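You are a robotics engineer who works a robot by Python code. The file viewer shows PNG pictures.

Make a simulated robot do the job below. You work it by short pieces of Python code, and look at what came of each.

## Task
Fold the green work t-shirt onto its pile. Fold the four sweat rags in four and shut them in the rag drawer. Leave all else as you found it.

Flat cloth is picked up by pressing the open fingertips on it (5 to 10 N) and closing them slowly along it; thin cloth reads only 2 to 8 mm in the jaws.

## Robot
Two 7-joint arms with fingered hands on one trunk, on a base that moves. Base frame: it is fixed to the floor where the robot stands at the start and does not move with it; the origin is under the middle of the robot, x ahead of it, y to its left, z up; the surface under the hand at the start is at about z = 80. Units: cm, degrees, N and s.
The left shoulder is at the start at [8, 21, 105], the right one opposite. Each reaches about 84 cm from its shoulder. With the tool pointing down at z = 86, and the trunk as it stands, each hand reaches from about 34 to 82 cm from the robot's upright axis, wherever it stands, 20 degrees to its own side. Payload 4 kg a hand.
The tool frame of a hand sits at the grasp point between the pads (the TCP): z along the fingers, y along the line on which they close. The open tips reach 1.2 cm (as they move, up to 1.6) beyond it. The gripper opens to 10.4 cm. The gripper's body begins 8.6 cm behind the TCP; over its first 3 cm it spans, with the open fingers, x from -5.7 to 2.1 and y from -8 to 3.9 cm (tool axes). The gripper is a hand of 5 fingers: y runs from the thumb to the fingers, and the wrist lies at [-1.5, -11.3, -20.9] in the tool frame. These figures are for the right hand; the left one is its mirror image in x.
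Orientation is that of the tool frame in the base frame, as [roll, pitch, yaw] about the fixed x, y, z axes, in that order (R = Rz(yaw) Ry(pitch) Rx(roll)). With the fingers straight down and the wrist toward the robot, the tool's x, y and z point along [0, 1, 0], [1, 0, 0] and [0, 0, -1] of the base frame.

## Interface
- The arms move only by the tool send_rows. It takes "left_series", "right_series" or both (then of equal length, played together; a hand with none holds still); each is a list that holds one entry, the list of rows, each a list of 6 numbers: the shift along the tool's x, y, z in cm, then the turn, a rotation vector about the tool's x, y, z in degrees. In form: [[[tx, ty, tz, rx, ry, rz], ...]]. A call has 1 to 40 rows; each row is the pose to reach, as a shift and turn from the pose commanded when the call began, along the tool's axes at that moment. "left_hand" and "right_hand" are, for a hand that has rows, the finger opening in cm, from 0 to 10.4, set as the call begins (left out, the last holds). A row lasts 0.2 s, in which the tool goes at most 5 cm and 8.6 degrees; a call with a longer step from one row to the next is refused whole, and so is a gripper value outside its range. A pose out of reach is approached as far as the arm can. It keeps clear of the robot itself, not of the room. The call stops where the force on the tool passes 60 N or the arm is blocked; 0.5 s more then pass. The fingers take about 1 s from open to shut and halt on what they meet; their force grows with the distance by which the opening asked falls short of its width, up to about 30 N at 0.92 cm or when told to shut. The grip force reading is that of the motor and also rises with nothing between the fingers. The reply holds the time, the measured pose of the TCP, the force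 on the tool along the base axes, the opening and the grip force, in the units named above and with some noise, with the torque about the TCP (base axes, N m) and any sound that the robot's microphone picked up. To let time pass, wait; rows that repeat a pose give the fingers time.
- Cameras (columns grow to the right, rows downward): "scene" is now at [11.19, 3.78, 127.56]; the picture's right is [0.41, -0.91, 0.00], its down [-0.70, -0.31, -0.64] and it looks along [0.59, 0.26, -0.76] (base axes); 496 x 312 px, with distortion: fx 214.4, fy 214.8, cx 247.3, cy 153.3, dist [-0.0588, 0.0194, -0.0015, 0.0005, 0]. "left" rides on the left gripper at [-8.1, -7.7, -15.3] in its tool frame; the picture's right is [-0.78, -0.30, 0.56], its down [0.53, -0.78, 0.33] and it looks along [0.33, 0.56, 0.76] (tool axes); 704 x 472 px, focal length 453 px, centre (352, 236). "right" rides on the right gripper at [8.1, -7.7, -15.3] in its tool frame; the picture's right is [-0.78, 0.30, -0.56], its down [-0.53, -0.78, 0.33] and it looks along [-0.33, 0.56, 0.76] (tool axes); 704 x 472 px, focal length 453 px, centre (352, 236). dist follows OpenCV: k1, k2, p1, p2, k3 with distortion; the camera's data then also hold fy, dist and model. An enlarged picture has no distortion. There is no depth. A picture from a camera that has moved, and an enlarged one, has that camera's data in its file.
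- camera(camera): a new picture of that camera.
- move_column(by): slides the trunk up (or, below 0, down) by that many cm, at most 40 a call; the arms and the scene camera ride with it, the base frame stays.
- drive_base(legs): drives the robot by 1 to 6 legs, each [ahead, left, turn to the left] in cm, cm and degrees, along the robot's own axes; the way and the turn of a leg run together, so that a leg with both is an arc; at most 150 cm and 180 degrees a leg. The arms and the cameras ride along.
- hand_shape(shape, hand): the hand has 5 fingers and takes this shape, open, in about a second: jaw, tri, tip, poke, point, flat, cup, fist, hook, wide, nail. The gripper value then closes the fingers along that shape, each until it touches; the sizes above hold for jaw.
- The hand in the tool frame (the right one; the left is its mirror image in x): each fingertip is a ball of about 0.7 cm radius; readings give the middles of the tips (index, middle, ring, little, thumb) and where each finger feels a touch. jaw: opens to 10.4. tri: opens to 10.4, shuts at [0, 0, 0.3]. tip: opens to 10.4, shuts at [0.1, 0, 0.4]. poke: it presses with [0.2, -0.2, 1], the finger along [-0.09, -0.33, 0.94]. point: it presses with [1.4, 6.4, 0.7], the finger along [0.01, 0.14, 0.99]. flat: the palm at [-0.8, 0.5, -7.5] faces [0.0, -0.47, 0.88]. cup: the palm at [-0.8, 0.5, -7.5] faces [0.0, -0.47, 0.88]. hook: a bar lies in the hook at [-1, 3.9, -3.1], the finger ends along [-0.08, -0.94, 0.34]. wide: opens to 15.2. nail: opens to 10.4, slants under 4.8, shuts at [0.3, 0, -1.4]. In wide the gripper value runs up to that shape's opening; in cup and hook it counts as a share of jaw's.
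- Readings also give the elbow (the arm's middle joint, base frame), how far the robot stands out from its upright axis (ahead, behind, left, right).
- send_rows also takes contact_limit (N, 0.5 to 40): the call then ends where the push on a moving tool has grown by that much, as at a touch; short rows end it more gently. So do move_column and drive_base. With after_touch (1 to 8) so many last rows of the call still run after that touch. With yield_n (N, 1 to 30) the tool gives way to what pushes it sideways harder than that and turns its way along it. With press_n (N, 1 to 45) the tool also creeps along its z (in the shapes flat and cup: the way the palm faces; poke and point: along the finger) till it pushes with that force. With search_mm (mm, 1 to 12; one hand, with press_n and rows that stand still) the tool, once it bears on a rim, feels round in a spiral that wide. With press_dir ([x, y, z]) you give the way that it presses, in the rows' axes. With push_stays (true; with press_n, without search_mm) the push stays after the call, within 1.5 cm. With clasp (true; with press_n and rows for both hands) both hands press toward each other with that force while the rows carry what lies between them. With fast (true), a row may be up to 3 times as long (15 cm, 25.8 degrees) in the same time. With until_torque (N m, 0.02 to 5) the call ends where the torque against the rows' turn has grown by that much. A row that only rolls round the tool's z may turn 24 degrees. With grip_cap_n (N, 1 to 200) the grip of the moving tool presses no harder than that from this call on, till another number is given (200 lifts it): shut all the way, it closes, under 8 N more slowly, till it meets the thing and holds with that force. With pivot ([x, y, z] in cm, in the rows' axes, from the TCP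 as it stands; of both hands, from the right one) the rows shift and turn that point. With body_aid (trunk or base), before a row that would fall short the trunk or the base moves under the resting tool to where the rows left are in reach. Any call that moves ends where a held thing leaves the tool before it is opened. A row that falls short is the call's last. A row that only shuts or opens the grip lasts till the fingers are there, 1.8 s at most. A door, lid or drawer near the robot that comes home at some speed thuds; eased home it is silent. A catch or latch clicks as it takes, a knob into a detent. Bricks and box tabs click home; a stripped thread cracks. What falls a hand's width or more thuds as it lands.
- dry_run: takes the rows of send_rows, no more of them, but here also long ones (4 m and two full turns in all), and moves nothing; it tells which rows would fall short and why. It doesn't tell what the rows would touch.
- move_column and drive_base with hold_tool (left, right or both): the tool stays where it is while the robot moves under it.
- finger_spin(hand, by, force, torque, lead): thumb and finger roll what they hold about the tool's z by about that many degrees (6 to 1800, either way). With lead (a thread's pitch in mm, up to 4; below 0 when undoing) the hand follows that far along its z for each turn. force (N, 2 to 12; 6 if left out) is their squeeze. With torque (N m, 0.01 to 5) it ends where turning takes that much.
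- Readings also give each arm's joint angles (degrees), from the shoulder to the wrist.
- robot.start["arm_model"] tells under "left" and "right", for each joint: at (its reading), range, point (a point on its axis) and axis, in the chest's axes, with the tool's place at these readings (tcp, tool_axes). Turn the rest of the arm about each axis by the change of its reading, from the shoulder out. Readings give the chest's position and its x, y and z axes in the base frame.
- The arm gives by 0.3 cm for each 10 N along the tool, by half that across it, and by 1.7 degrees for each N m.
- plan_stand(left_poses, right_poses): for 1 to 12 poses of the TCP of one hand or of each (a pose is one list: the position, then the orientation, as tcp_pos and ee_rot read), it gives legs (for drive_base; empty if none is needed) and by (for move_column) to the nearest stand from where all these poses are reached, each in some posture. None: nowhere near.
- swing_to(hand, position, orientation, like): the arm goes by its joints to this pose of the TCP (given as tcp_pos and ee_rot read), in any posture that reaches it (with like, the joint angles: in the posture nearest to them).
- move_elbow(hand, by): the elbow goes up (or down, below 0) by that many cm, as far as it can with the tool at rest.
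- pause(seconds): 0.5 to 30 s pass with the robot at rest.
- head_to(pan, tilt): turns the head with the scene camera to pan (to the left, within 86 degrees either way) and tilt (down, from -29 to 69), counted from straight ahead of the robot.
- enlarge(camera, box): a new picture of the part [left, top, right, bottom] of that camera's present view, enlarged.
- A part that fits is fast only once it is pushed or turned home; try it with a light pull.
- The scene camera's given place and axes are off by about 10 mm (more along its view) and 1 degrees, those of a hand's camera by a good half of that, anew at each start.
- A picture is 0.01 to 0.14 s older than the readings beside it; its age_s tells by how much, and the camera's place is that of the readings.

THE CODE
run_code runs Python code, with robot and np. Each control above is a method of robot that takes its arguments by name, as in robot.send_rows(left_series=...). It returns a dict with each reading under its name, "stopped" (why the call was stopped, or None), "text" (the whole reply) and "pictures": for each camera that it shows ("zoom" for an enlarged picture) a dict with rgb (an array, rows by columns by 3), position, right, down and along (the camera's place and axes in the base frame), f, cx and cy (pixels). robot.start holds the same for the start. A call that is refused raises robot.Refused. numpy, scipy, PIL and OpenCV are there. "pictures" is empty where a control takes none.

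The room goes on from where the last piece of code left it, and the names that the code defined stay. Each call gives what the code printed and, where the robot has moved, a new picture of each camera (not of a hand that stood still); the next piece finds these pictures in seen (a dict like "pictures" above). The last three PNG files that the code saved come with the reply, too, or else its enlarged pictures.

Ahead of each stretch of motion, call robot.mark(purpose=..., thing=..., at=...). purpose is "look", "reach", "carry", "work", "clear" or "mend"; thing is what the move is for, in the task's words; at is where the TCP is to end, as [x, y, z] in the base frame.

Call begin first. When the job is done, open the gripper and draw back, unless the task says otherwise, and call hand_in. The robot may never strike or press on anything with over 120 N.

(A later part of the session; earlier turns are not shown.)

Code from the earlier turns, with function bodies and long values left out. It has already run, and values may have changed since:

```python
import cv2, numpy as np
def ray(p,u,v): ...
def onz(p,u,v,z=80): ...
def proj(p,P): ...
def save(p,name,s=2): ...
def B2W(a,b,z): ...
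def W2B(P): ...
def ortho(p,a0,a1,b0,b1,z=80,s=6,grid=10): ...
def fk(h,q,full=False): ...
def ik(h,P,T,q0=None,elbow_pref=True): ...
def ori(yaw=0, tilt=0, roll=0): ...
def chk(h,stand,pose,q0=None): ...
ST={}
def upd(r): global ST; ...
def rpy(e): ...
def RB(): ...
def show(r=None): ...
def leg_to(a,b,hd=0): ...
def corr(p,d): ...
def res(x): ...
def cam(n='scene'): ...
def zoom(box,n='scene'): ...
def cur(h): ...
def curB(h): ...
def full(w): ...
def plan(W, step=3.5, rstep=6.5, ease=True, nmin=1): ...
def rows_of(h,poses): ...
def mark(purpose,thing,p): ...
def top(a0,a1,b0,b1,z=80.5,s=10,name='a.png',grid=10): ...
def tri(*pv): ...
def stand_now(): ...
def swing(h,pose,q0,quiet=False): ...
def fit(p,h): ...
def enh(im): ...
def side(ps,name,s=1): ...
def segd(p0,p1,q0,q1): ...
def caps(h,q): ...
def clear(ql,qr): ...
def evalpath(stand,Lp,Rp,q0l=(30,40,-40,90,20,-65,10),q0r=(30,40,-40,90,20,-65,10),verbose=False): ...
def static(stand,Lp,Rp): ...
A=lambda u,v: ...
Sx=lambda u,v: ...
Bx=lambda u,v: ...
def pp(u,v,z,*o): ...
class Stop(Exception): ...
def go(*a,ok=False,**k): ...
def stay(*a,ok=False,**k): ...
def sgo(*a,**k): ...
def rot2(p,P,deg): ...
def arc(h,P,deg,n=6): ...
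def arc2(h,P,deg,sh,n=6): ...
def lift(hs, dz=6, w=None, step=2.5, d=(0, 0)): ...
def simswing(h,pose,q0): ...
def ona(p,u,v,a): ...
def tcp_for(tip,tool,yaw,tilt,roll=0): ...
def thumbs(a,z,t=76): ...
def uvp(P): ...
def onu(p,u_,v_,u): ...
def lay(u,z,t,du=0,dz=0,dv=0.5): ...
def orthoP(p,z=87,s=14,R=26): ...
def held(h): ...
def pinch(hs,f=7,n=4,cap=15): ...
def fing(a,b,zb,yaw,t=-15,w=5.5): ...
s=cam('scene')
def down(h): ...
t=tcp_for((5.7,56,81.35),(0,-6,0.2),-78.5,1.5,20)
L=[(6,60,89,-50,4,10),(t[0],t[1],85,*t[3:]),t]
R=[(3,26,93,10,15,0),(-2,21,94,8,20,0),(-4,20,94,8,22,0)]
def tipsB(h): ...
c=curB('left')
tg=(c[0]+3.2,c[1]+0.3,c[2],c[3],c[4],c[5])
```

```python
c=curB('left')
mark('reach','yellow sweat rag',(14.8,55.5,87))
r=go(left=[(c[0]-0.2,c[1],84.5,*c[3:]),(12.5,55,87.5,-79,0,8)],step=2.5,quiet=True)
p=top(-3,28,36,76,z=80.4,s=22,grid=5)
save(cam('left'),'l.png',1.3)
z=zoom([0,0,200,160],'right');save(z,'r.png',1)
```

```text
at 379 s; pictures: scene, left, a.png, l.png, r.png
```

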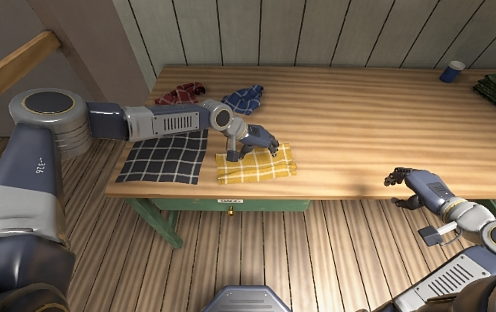

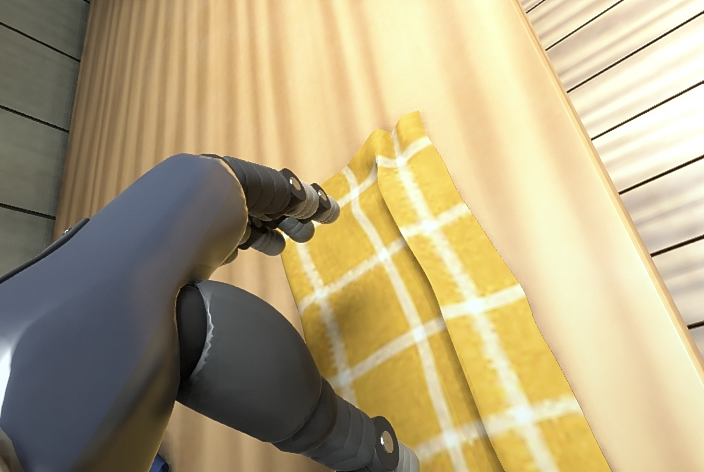

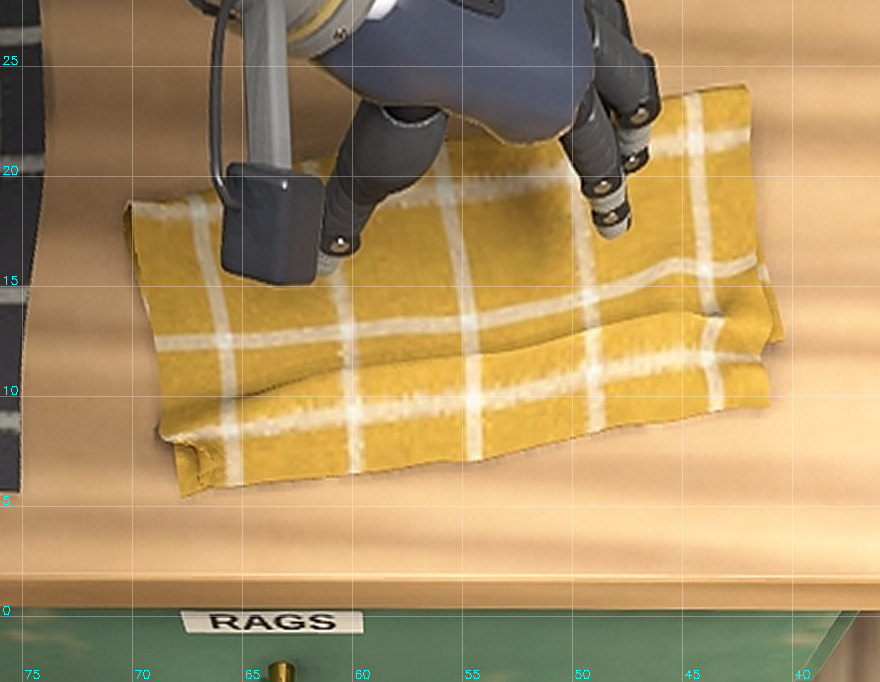

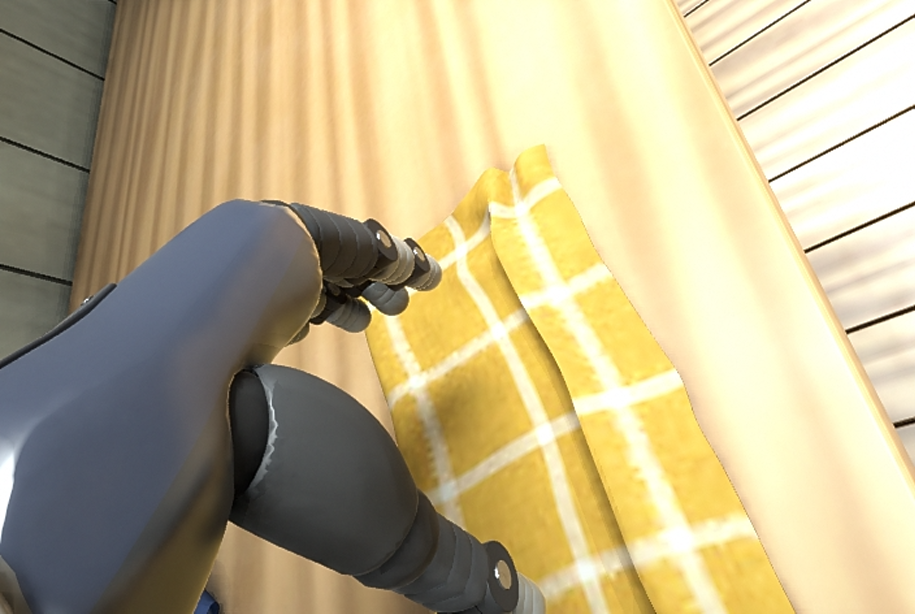

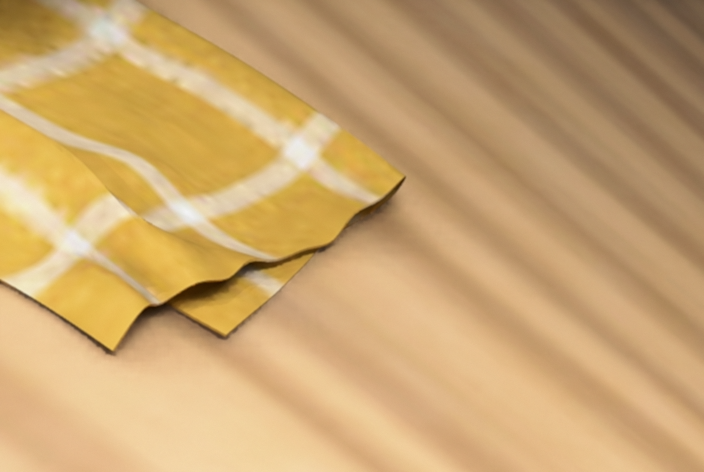

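```python
mark('reach','yellow sweat rag',(14.8,55.2,81.9))
r=sgo(left=[(14.6,55.2,84,-80.3,0,0),(14.8,55.2,81.9,-80.3,0,0)],step=2.5,quiet=True)
mark('work','yellow sweat rag (turn its end over the edge)',(11.9,55,81.3))
r=stay(['left'],4,press_n=6,quiet=True)
c=curB('left');print(c)
W=[(c[0]+(11.9-c[0])*f**2,c[1]+(55-c[1])*f,c[2],c[3]+(0-c[3])*f,0,0) for f in (0.25,0.5,0.75,1)]
r=sgo(left=W,step=1.5,rstep=5.5,press_n=6,quiet=True)
print(curB('left'))
p=top(-8,32,36,76,z=80.4,s=20,grid=5)
```

```text
[ 14.75  55.21  80.97 -80.15   0.6    0.  ]
[12.11 55.04 81.02 -0.55  0.6   0.5 ]
at 386 s; pictures: scene, left, a.png
```

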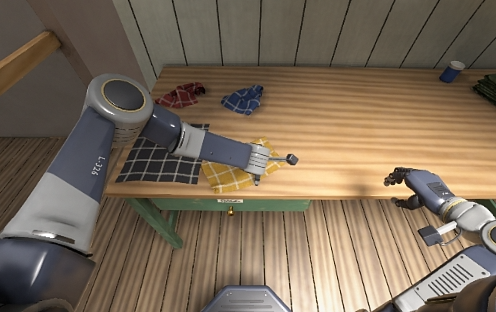

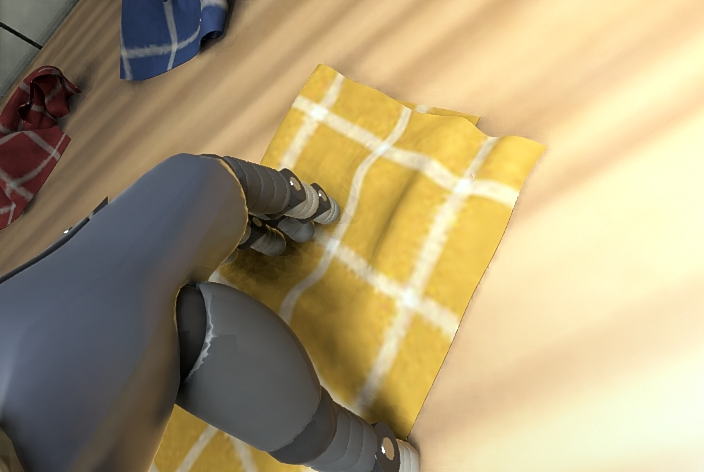

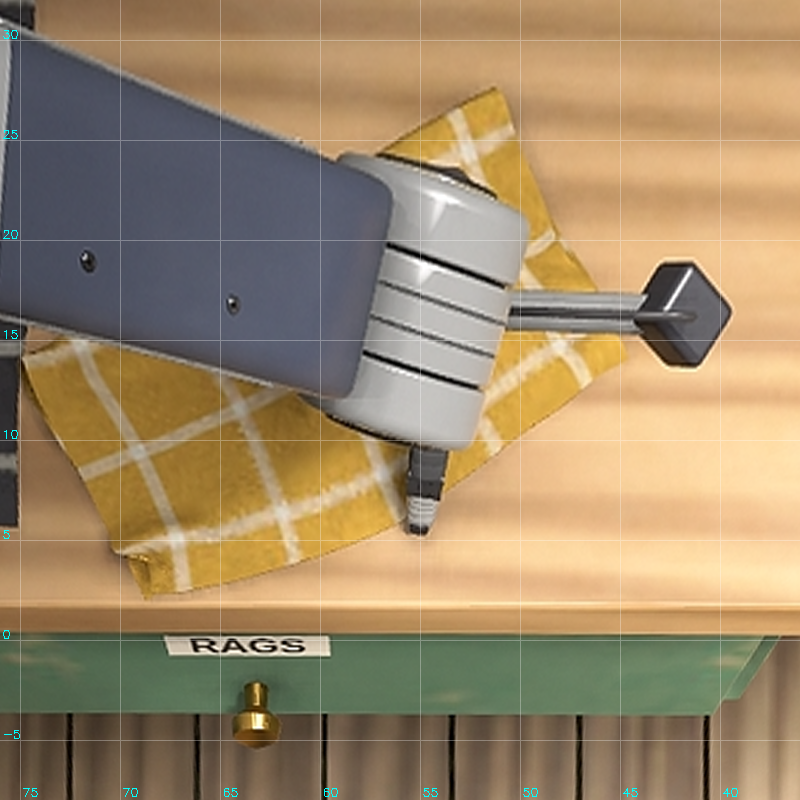

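```python
mark('mend','yellow sweat rag (turn its end over the edge)',(14.5,59.8,81.3))
c=curB('left')
r=sgo(left=[(c[0],c[1],83.8,-6,1,0),(13.8,58,84.5,-40,1.3,0),(14.5,59.8,83,-61.6,1.4,0),(14.5,59.8,81.6,-61.6,1.4,0)],step=2.5,rstep=8,quiet=True)
r=stay(['left'],4,press_n=7,quiet=True)
print(r['text']);print(curB('left'))
```

```text
clock: 391.0
left_tcp_pos: [28.79, 73.64, 81.04]
left_ee_rot: [178.5, 0.5, 48.5]
left_wrist_force: [-3.7, 1.6, 6.8]
left_mean force: [-0.76, 0.1, 5.43]
left_moment: [-0.08, -0.21, 0.02]
left_gripper_width: 9.38
left_grasp_force: 0.1
left_shape: jaw
left_fingertips: [[-0.62, 5.84, 0.32], [1.07, 5.95, 0.37], [2.83, 5.89, 0.01], [4.25, 5.69, -1.91], [0.0, -5.97, 0.09]]
left_joint angles: [21.6, 74.8, -108.8, 62.9, 104.7, -31.0, -30.3]
left_elbow: [-3.43, 96.04, 113.27]
right_tcp_pos: [24.88, 29.91, 94.14]
right_ee_rot: [158.1, 0.1, 117.7]
right_wrist_force: [-0.4, 0.4, 0.5]
right_mean force: [-0.14, 0.13, -0.14]
right_moment: [0.02, 0.03, 0.02]
right_gripper_width: 3.07
right_grasp_force: 0.0
right_shape: jaw
right_fingertips: [[0.61, 2.19, 0.43], [-1.13, 2.16, 0.29], [-2.69, 2.26, -0.01], [-4.37, 2.44, -1.17], [-0.09, -2.3, 0.37]]
right_joint angles: [84.3, 6.4, -25.5, 118.7, 54.2, -89.5, -48.5]
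right_elbow: [-9.75, 34.28, 90.59]
left joints allow a turn about the tool's z of: [60.0, 0.0]
trunk travel left (down, up): [-58.3, 25.7]
robot x, y, heading: [-24.22, 53.0, 20.1]
stands out: [64.3, 27.0, 40.6, 47.8]
chest position: [-24.16, 53.1, 120.78]
chest axes: [[0.9404, 0.3401, -0.0012], [-0.3401, 0.9404, 0.0002], [0.0012, 0.0002, 1.0]]
head pan, tilt: [0.0, 52.0]
[ 14.35  59.81  80.83 -60.95   1.5   -0.5 ]
at 391 s; pictures: scene, left
```

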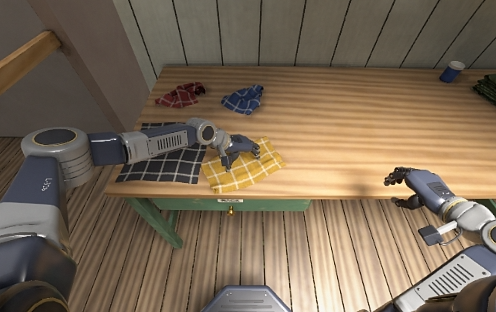

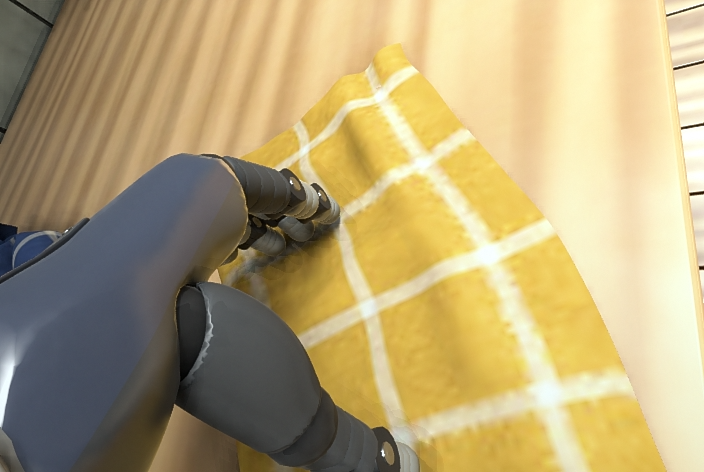

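```python
def cop(h):
    P,T=cur(h);F=np.array(ST[h+'_wrist_force']);M=np.array(ST[h+'_moment'])*100
    r=np.array([-M[1],M[0],0])/max(F[2],0.5);return np.round(T.T@r,1)[:2],F[2]
mark('work','yellow sweat rag (turn its end over the edge)',(11.9,56,81))
c=curB('left')
W=[(c[0],c[1],c[2],c[3]+2,2.8,0)]+[(c[0]+(11.9-c[0])*f**2,c[1]+(56-c[1])*f,c[2],c[3]+(2-c[3])*f,2.8,0) for f in (0.25,0.5,0.75,1)]
r=sgo(left=W,step=1.2,rstep=4.5,press_n=8,quiet=True)
print(curB('left'),cop('left'))
p=top(-8,32,36,76,z=80.4,s=20,grid=5)
```

```text
[11.82 56.08 80.75  1.75  1.9   0.1 ] (array([ 0.3, -6. ]), np.float64(9.9))
at 396 s; pictures: scene, left, a.png
```

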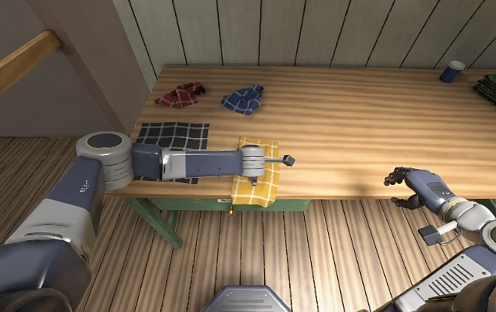

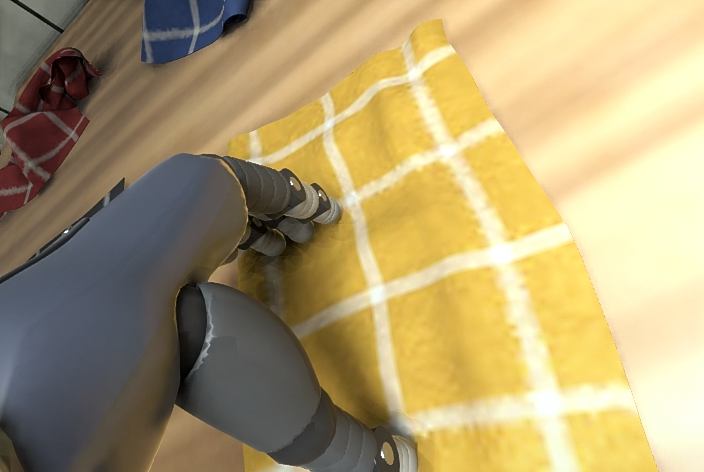

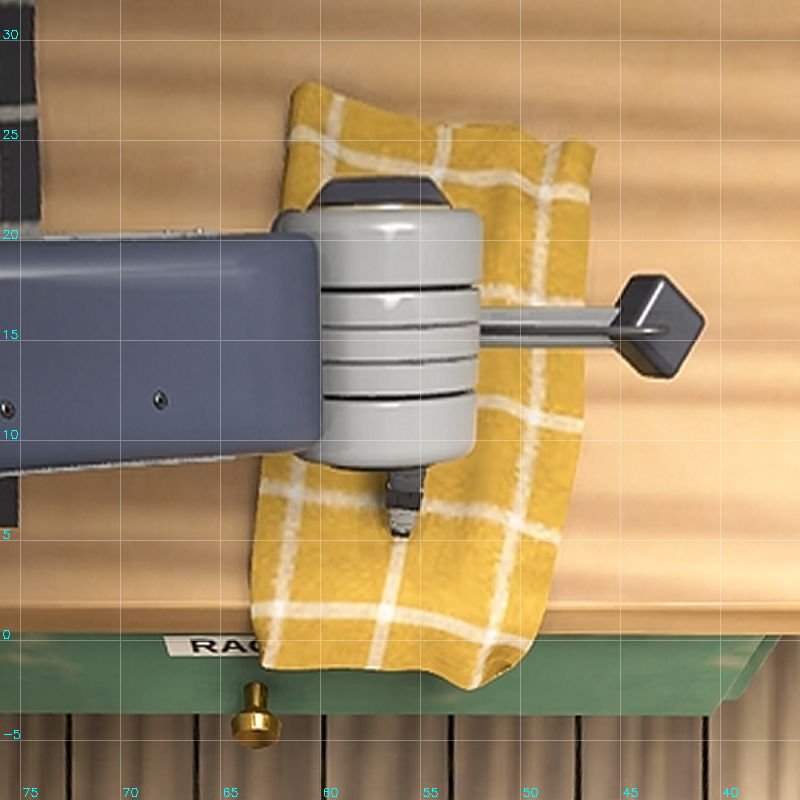

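```python
c=curB('left')
r=go(left=[(c[0]-0.9,c[1],c[2],c[3],2,0)],step=0.8,press_n=7,quiet=True)
mark('reach','black sweat rag',(19,89.3,81.6))
c=curB('left')
r=sgo(left=[(c[0],c[1]+0.5,84.5,2,2,0),(15,72,87,0,2,0),(19,88.5,84.5,0,2,0),(19,89.3,81.5,0,2,0)],step=4,quiet=True)
mark('work','black sweat rag (slide its edge over the bench edge)',(10.6,85.3,80.9))
r=stay(['left'],4,press_n=7,quiet=True);print(cop('left'),curB('left'))
c=curB('left')
r=sgo(left=[(10.6,85.3,c[2],0,2,0)],step=1.5,press_n=7,quiet=True)
print(cop('left'),curB('left'))
p=top(-10,40,40,112,z=80.4,s=12,grid=5)
```

```text
(array([-0. , -5.6]), np.float64(6.3)) [19.01 89.33 80.92  0.15  2.2   0.1 ]
(array([-0.1, -5.4]), np.float64(8.3)) [10.7  85.34 80.87  0.15  1.6   0.2 ]
at 407 s; pictures: scene, left, a.png
```

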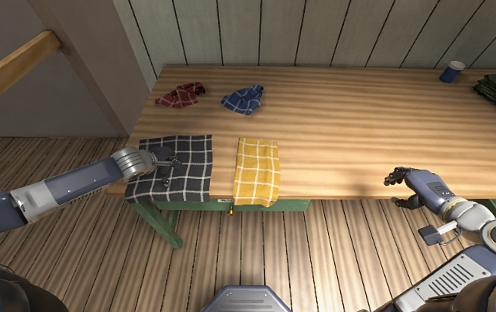

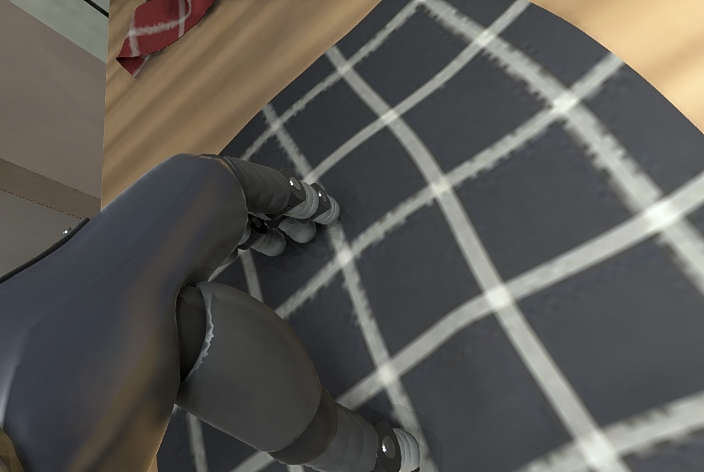

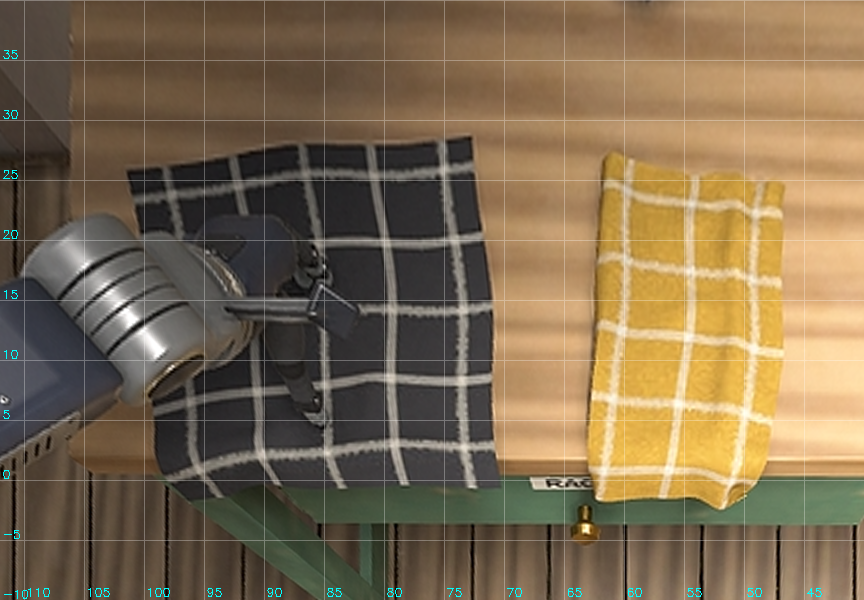

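```python
c=curB('left')
r=go(left=[(c[0],c[1],c[2],c[3],1.2,0)],nmin=3,press_n=13,quiet=True);print(cop('left'),curB('left'))
c=curB('left')
r=go(left=[(c[0]-0.7,c[1],c[2],-7,1.3,0)],step=0.6,rstep=2,press_n=13,quiet=True)
print(cop('left'),curB('left'))
p=top(-10,40,40,112,z=80.4,s=12,grid=5)
```

```text
(array([ 0. , -3.8]), np.float64(13.5)) [10.7  85.28 80.68  0.15  1.5  -0.2 ]
(array([-0.1, -2.6]), np.float64(11.9)) [ 9.91 85.18 80.72 -7.15  1.3  -0.2 ]
at 412 s; pictures: scene, left, a.png
```

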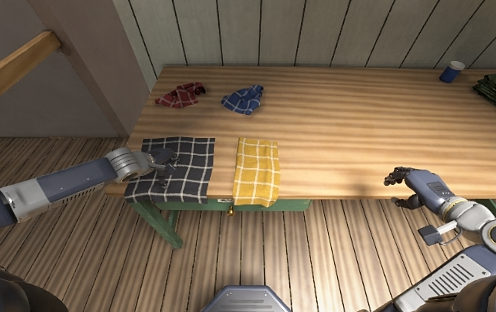

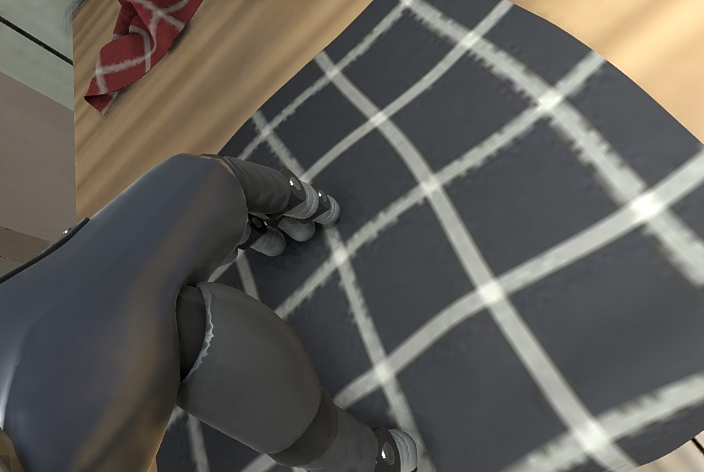

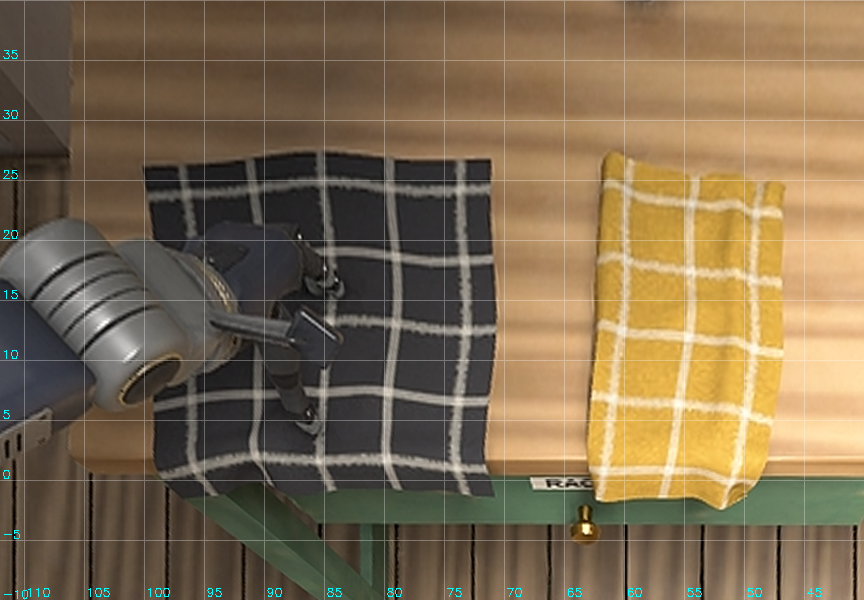

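```python
def thumb(b,yaw,a,z,t=76,w=7.5): return tcp_for((a,b,z),(0,-(w/2+0.7),0.28),yaw,t)
c=curB('left')
mark('clear','black sweat rag',(3,80,91))
r=go(left=[(c[0],c[1],85,-7,2,0),(3,80,91,-10,12,0)],step=3.5,quiet=True)
mark('reach','yellow sweat rag',thumb(56.5,0,-0.5,80))
r=upd(robot.drive_base(legs=[leg_to(-52,77,0)]));print(r['stopped'],stand_now(),curB('left'),curB('right'))
Rw=[(-12,50,88,4,45),thumb(56.5,0,-8,75.5,70),thumb(56.5,0,-4.5,75)]
Lw=[(-10,99,90,-11,22),(-12,99,89,-12,30),(-12.5,99,88.5,-12,33)]
d=go(Lw,Rw,dry=True)
```

```text
None (np.float64(-51.845244988269755), np.float64(76.85900593268921), np.float64(-0.05000000000000071), np.float64(120.85)) [ -6.23  98.56  90.51 -10.55  12.4   -0.1 ] [-13.8   38.34  94.17   7.75  21.9   -0.3 ]
dry 11 rows: every row is in reach
left fingertips at the last pose, as now bent (base frame): [[-4.5, 101.6, 91.5], [-4.6, 103.3, 91.5], [-5.0, 104.9, 91.8], [-6.4, 106.2, 93.3], [-14.4, 100.9, 85.2]]
right fingertips at the last pose, as now bent (base frame): [[13.7, 65.3, 81.4], [14.2, 63.7, 81.4], [14.5, 62.1, 81.6], [13.9, 60.2, 82.0], [12.8, 64.4, 77.0]]
at 417 s; pictures: scene, right, left
```

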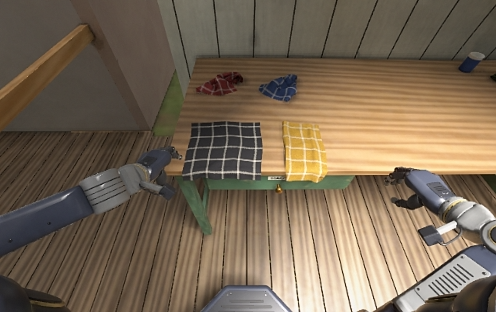

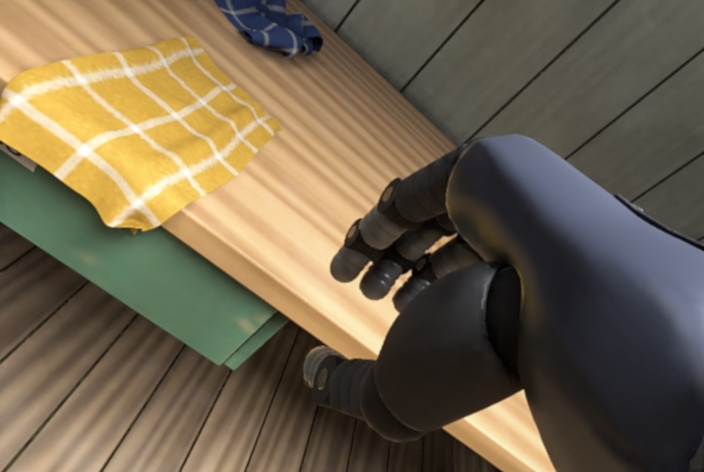

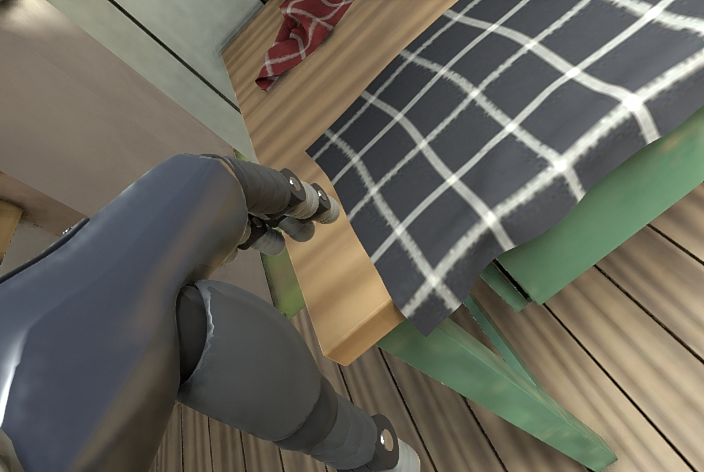

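```python
s2=cam('scene');save(s2,'s.png',2)
print('beam end',tri((s,(52,34)),(s2,(86,27))),tri((s,(60,46)),(s2,(94,38))))
print('post foot',W2B(onz(s2,152,130,0)),W2B(onz(s2,175,68,0)))
for z in (90,100,110):print(z,W2B(onz(s2,0,95,z)),W2B(onz(s2,86,33,z)))
Zs=zoom([260,110,350,200]);Zr=zoom([0,30,290,260],'right');side([Zs,Zr],'a.png')
print(Zs['rgb'].shape,Zr['rgb'].shape,ST['left_elbow'],W2B(ST['left_elbow']))
```

```text
beam end [102.43 177.38  90.15   0.25] [ 95.16 170.93  86.39   0.34]
post foot [100.73 165.88   0.  ] [209.26 166.86   0.  ]
90 [ 33.76 181.95  90.  ] [ 94.57 173.8   90.  ]
100 [ 19.99 162.28 100.  ] [ 69.45 155.65 100.  ]
110 [  6.23 142.62 110.  ] [ 44.34 137.51 110.  ]
x offsets [   0  496 1200]
(312, 496, 3) (472, 704, 3) [-43.95, 118.67, 113.13] [-39.29 126.53 113.13]
at 417 s; pictures: s.png, a.png
```

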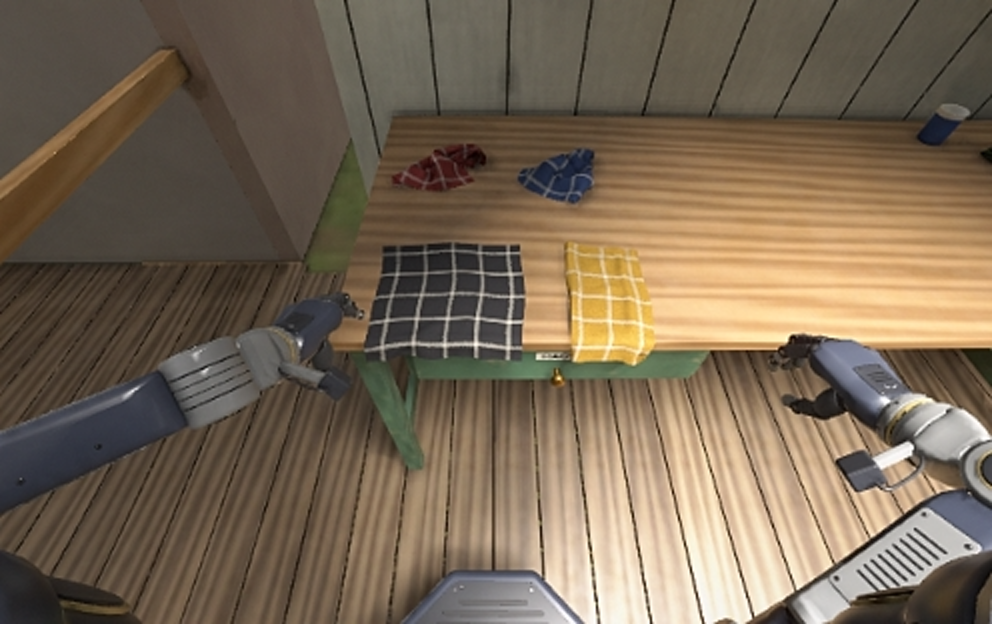

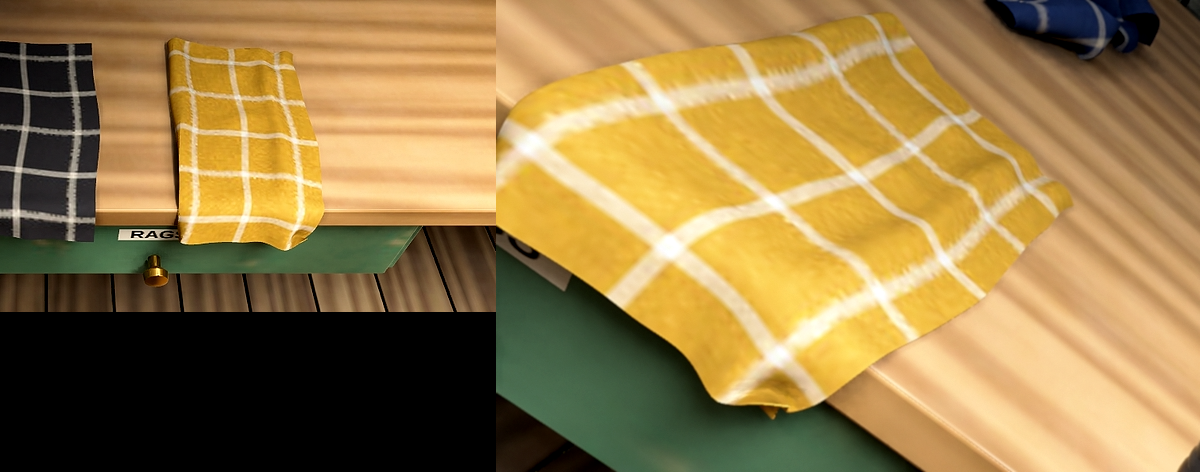

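```python
print('end',tri((Zs,(241,241)),(Zr,(122,304))))
Rw=[(-12,50,88,4,45),thumb(56.5,0,-8,75.5,70),thumb(56.5,0,-3.5,75),thumb(56.5,0,0.1,75.2)]
r=sgo(right=Rw,rh=7.5,step=3.2,rstep=7.5,quiet=True)
print(curB('right'),tipsB('right'))
Zr=zoom([110,200,410,460],'right');save(Zr,'a.png',1)
```

```text
end [-0.27 56.26 77.22  0.03]
[ 0.81 56.4  79.66 -0.15 76.    0.1 ] [[ 2.3 56.9 83.9]
 [ 2.3 55.2 83.9]
 [ 2.  53.6 84. ]
 [ 0.6 52.1 84.2]
 [ 0.1 56.4 75.3]]
at 420 s; pictures: scene, right, a.png
```

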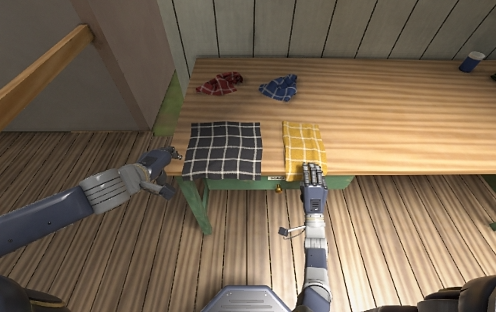

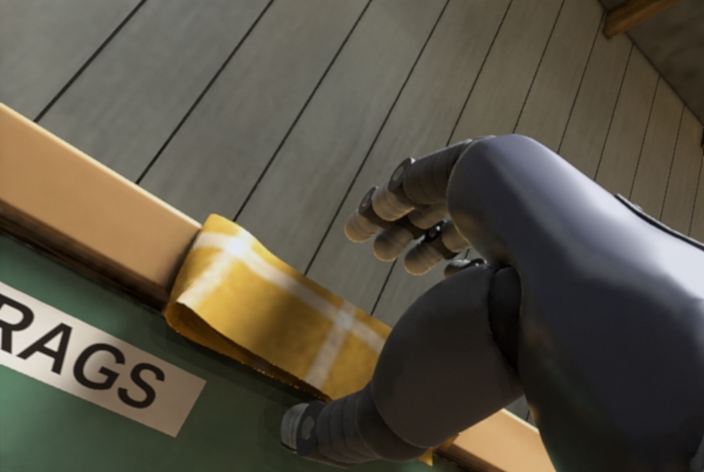

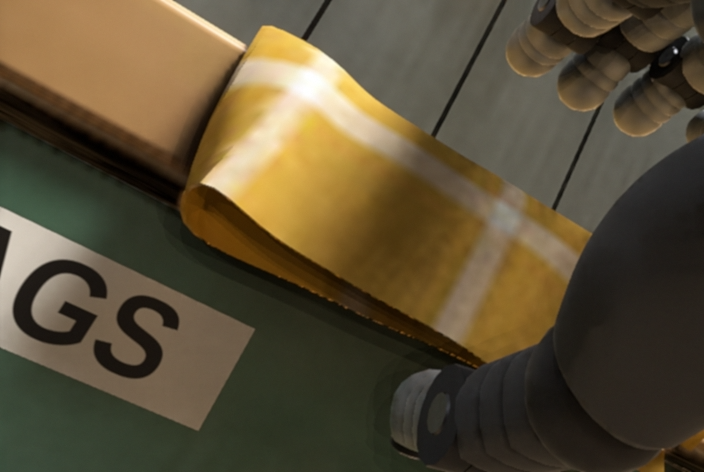

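```python
W=[thumb(56.5,0,0.7,75.7),thumb(56.5,0,0.4,76.6),thumb(56.5,0,0.15,77.8),thumb(56.5,0,-0.3,79.4),thumb(56.5,0,-0.2,80.7)]
r=sgo(right=W,step=1.0,quiet=True)
print(tipsB('right'),ST['right_wrist_force'])
Zr=zoom([110,200,410,460],'right');save(Zr,'a.png',1)
```

```text
[[ 2.3 57.  89.3]
 [ 2.3 55.3 89.3]
 [ 2.  53.7 89.4]
 [ 0.6 52.2 89.6]
 [ 0.  56.4 80.7]] [0.7, -0.7, 0.0]
at 422 s; pictures: scene, right, a.png
```

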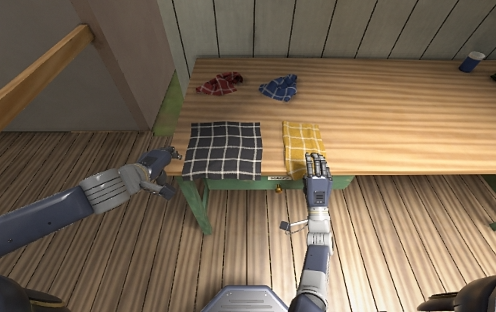

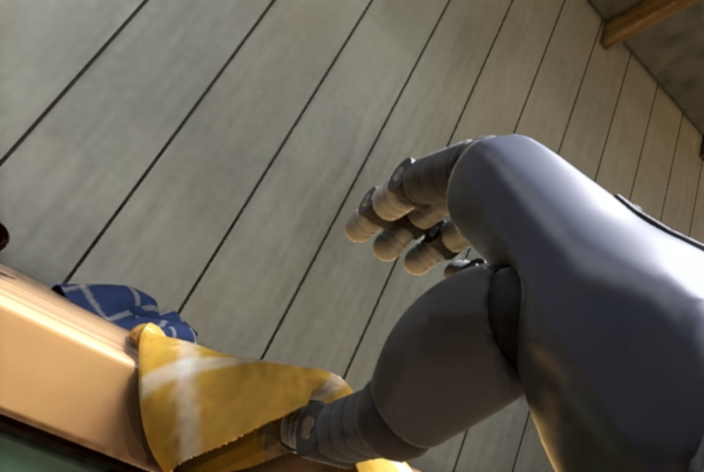

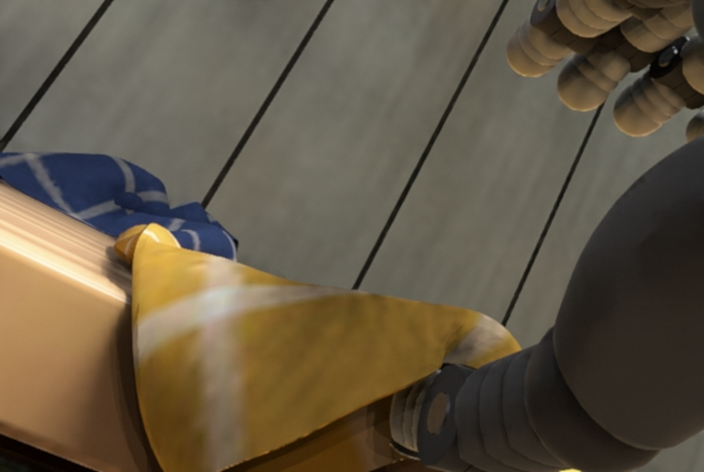

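```python
Zr=zoom([190,370,340,472],'right');im=np.clip(255*(Zr['rgb']/255.)**0.6,0,255).astype(np.uint8)
from PIL import Image
Image.fromarray(im).resize((1056,708)).save('a.png')
Zs=zoom([275,135,345,190]);save(Zs,'b.png',2)
Zl=cam('left');save(Zl,'l.png',1)
```

```text
at 422 s; pictures: a.png, b.png, l.png
```

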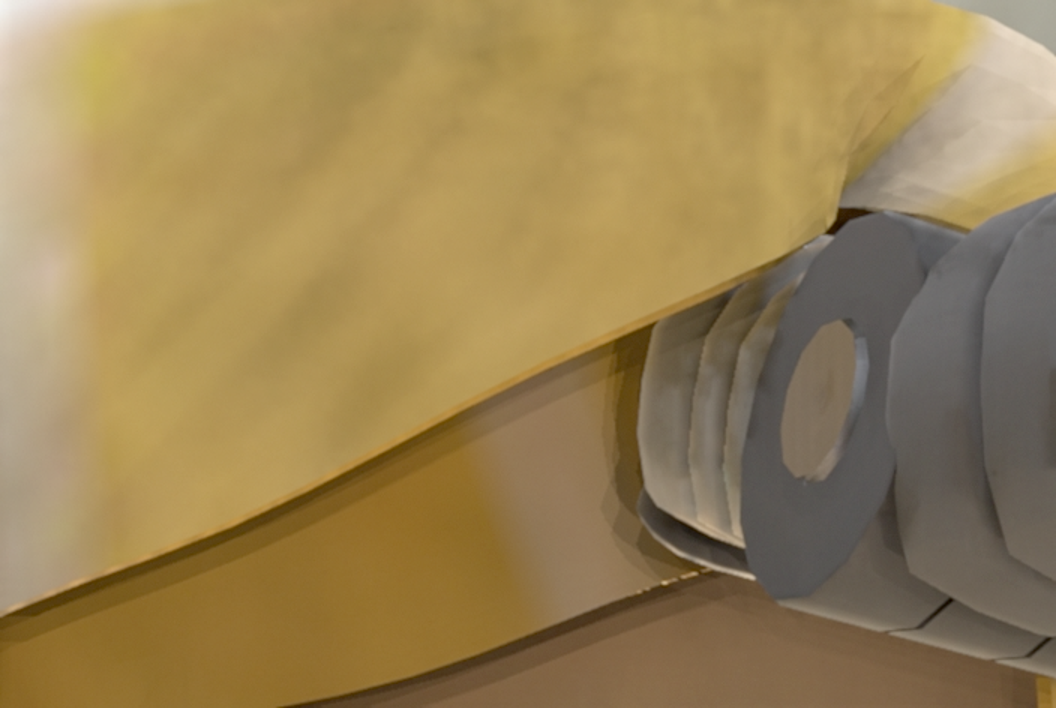

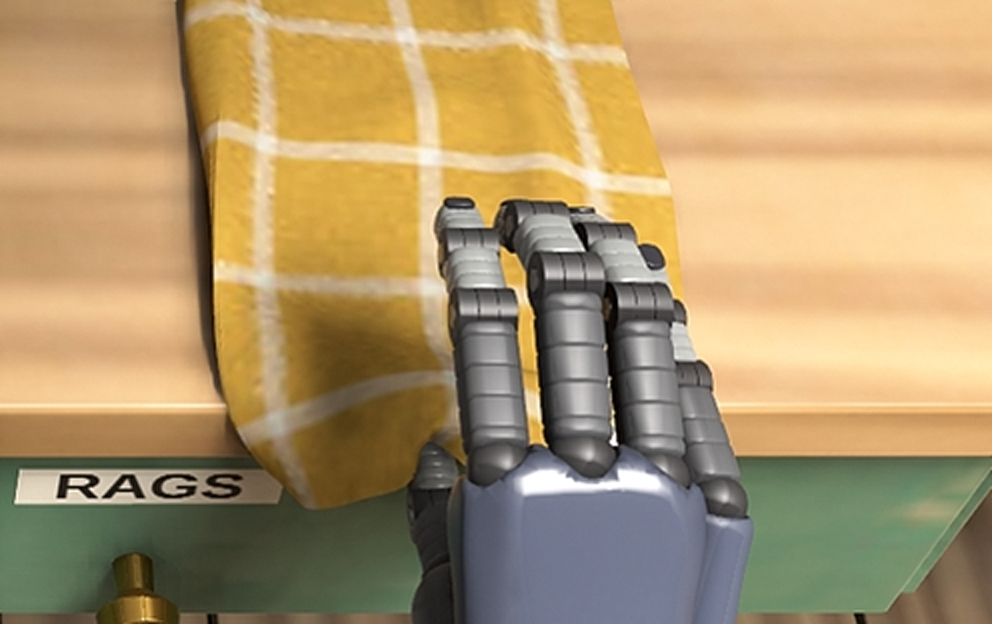

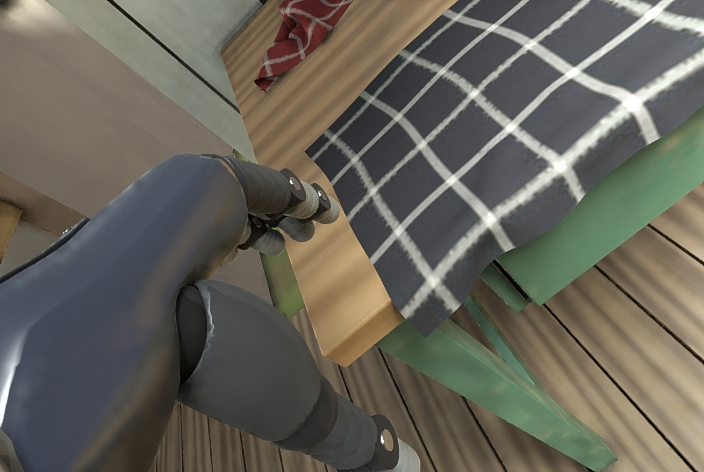

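```python
def fing2(b,yaw,a,z,t=62,w=7.5): return tcp_for((a,b,z),(0,(w/2+0.7),0.4),yaw,t)
mark('mend','yellow sweat rag (shorten its overhang)',fing2(56.5,0,4.6,81.2))
W=[thumb(56.5,0,-1.5,79.0,74),thumb(56.5,0,-2.6,76,68),fing2(56.5,0,3.0,82.3),fing2(56.5,0,3.1,81.6)]
r=sgo(right=W,step=1.8,quiet=True)
r=stay(['right'],4,press_n=4,press_dir=down('right'),quiet=True)
c=curB('right');print(tipsB('right'),ST['right_wrist_force'])
Z1=zoom([110,200,410,460],'right')
r=go(right=[(c[0]+1.6,*c[1:])],step=0.6,press_n=4,press_dir=down('right'),quiet=True)
print(tipsB('right'),ST['right_wrist_force'])
Z2=zoom([110,200,410,460],'right');side([Z1,Z2],'a.png')
Zs=zoom([275,115,345,190]);save(Zs,'b.png',2)
```

```text
[[ 3.2 57.2 80.8]
 [ 3.3 55.5 80.8]
 [ 3.  53.9 81. ]
 [ 1.7 52.4 81.5]
 [-1.1 56.6 73. ]] [-1.3, -0.3, -0.1]
[[ 4.8 57.3 80.8]
 [ 4.8 55.6 80.7]
 [ 4.5 53.9 80.8]
 [ 3.2 52.4 81.2]
 [ 0.6 56.6 72.8]] [-1.5, -0.8, 5.1]
x offsets [   0  704 1408]
at 427 s; pictures: scene, right, a.png, b.png
```

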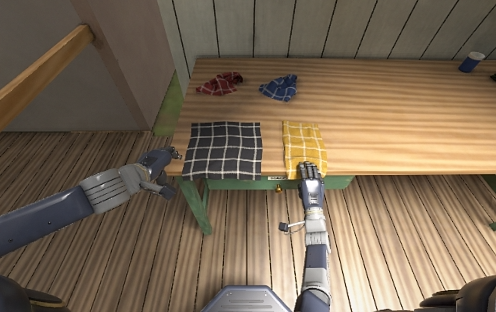

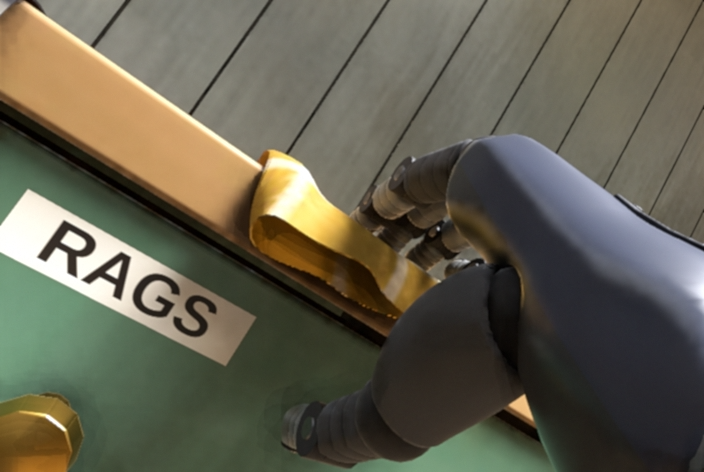

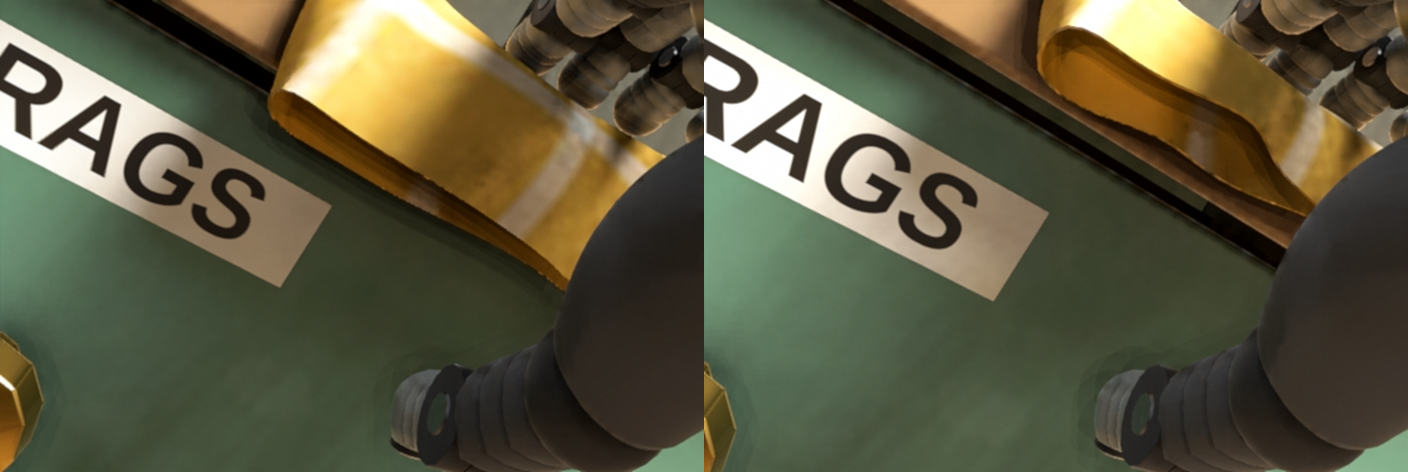

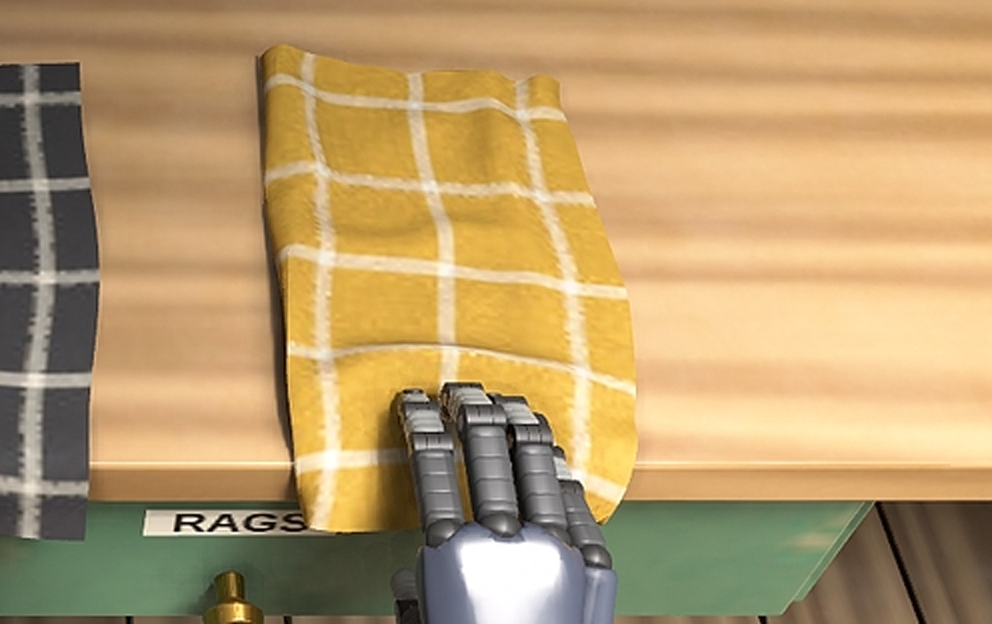

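```python
pr=cam('right')
print('label TL',tri((Zs,(143/2,510/2)),(pr,(28,190))))
Zk=zoom([0,360,150,472],'right');Zs2=zoom([268,178,292,198]);side([Zk,Zs2],'a.png')
print(W2B(pr['position']))
```

```text
label TL [ 2.73 68.69 74.91  0.08]
x offsets [   0  704 1200]
[-15.09  64.35  77.06]
at 427 s; pictures: a.png
```

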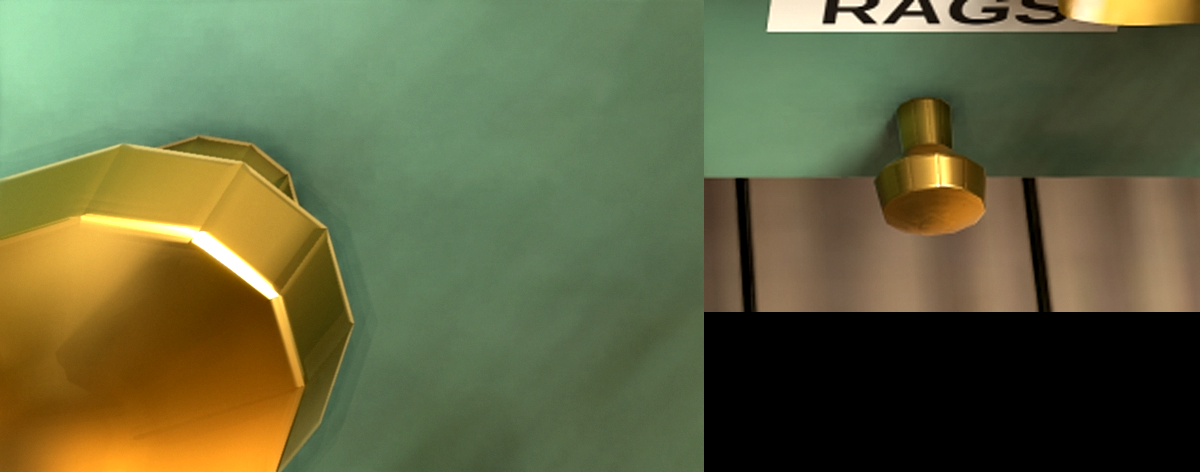

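```python
KN=tri((Zk,(110,400)),(Zs2,(231,211)));print('knob front',KN)
c=curB('right')
r=go(right=[(c[0]-2.7,*c[1:])],step=0.8,press_n=4,press_dir=down('right'),quiet=True)
mark('reach','yellow sweat rag',thumb(56.5,0,1.7,74.6,84))
W=[thumb(56.5,0,-1.2,73.6,70),thumb(56.5,0,0.6,73.7,80),thumb(56.5,0,1.6,74.2,84)]
r=sgo(right=W,step=1.5,rstep=5,quiet=True)
print(tipsB('right'),ST['right_wrist_force'])
Z2=zoom([170,280,410,470],'right');im=np.clip(255*(Z2['rgb']/255.)**0.7,0,255).astype(np.uint8);Image.fromarray(im).save('a.png')
```

```text
knob front [-0.44 64.11 68.97  0.04]
Traceback (most recent call last):
  File "code115", line 6, in <module>
    r=sgo(right=W,step=1.5,rstep=5,quiet=True)
  File "code47", line 17, in sgo
    if 'every row' not in d['text']: raise Stop(d['text'].split('\n')[0]+' / '+d['text'].split('\n')[1][:300])
                                     ^^^^^^^^^^^^^^^^^^^^^^^^^^^^^^^^^^^^^^^^^^^^^^^^^^^^^^^^^^^^^^^^^^^^^^^^^
Stop: right hand would fall short: row 5, 6, 7 (row 5: joint 1 at its end (1 is at the shoulder); short by 0.5 cm and 2.0 degrees; another posture of the arm reaches the last pose; with body_aid the robot looks for a place from which the rows are in reach) / right fingertips at the last pose, as now bent (base frame): [[18.7, 67.2, 82.9], [19.3, 65.6, 82.9], [19.6, 63.9, 83.0], [18.7, 62.1, 83.0], [17.9, 66.3, 74.1]]
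at 429 s; pictures: scene, right
```

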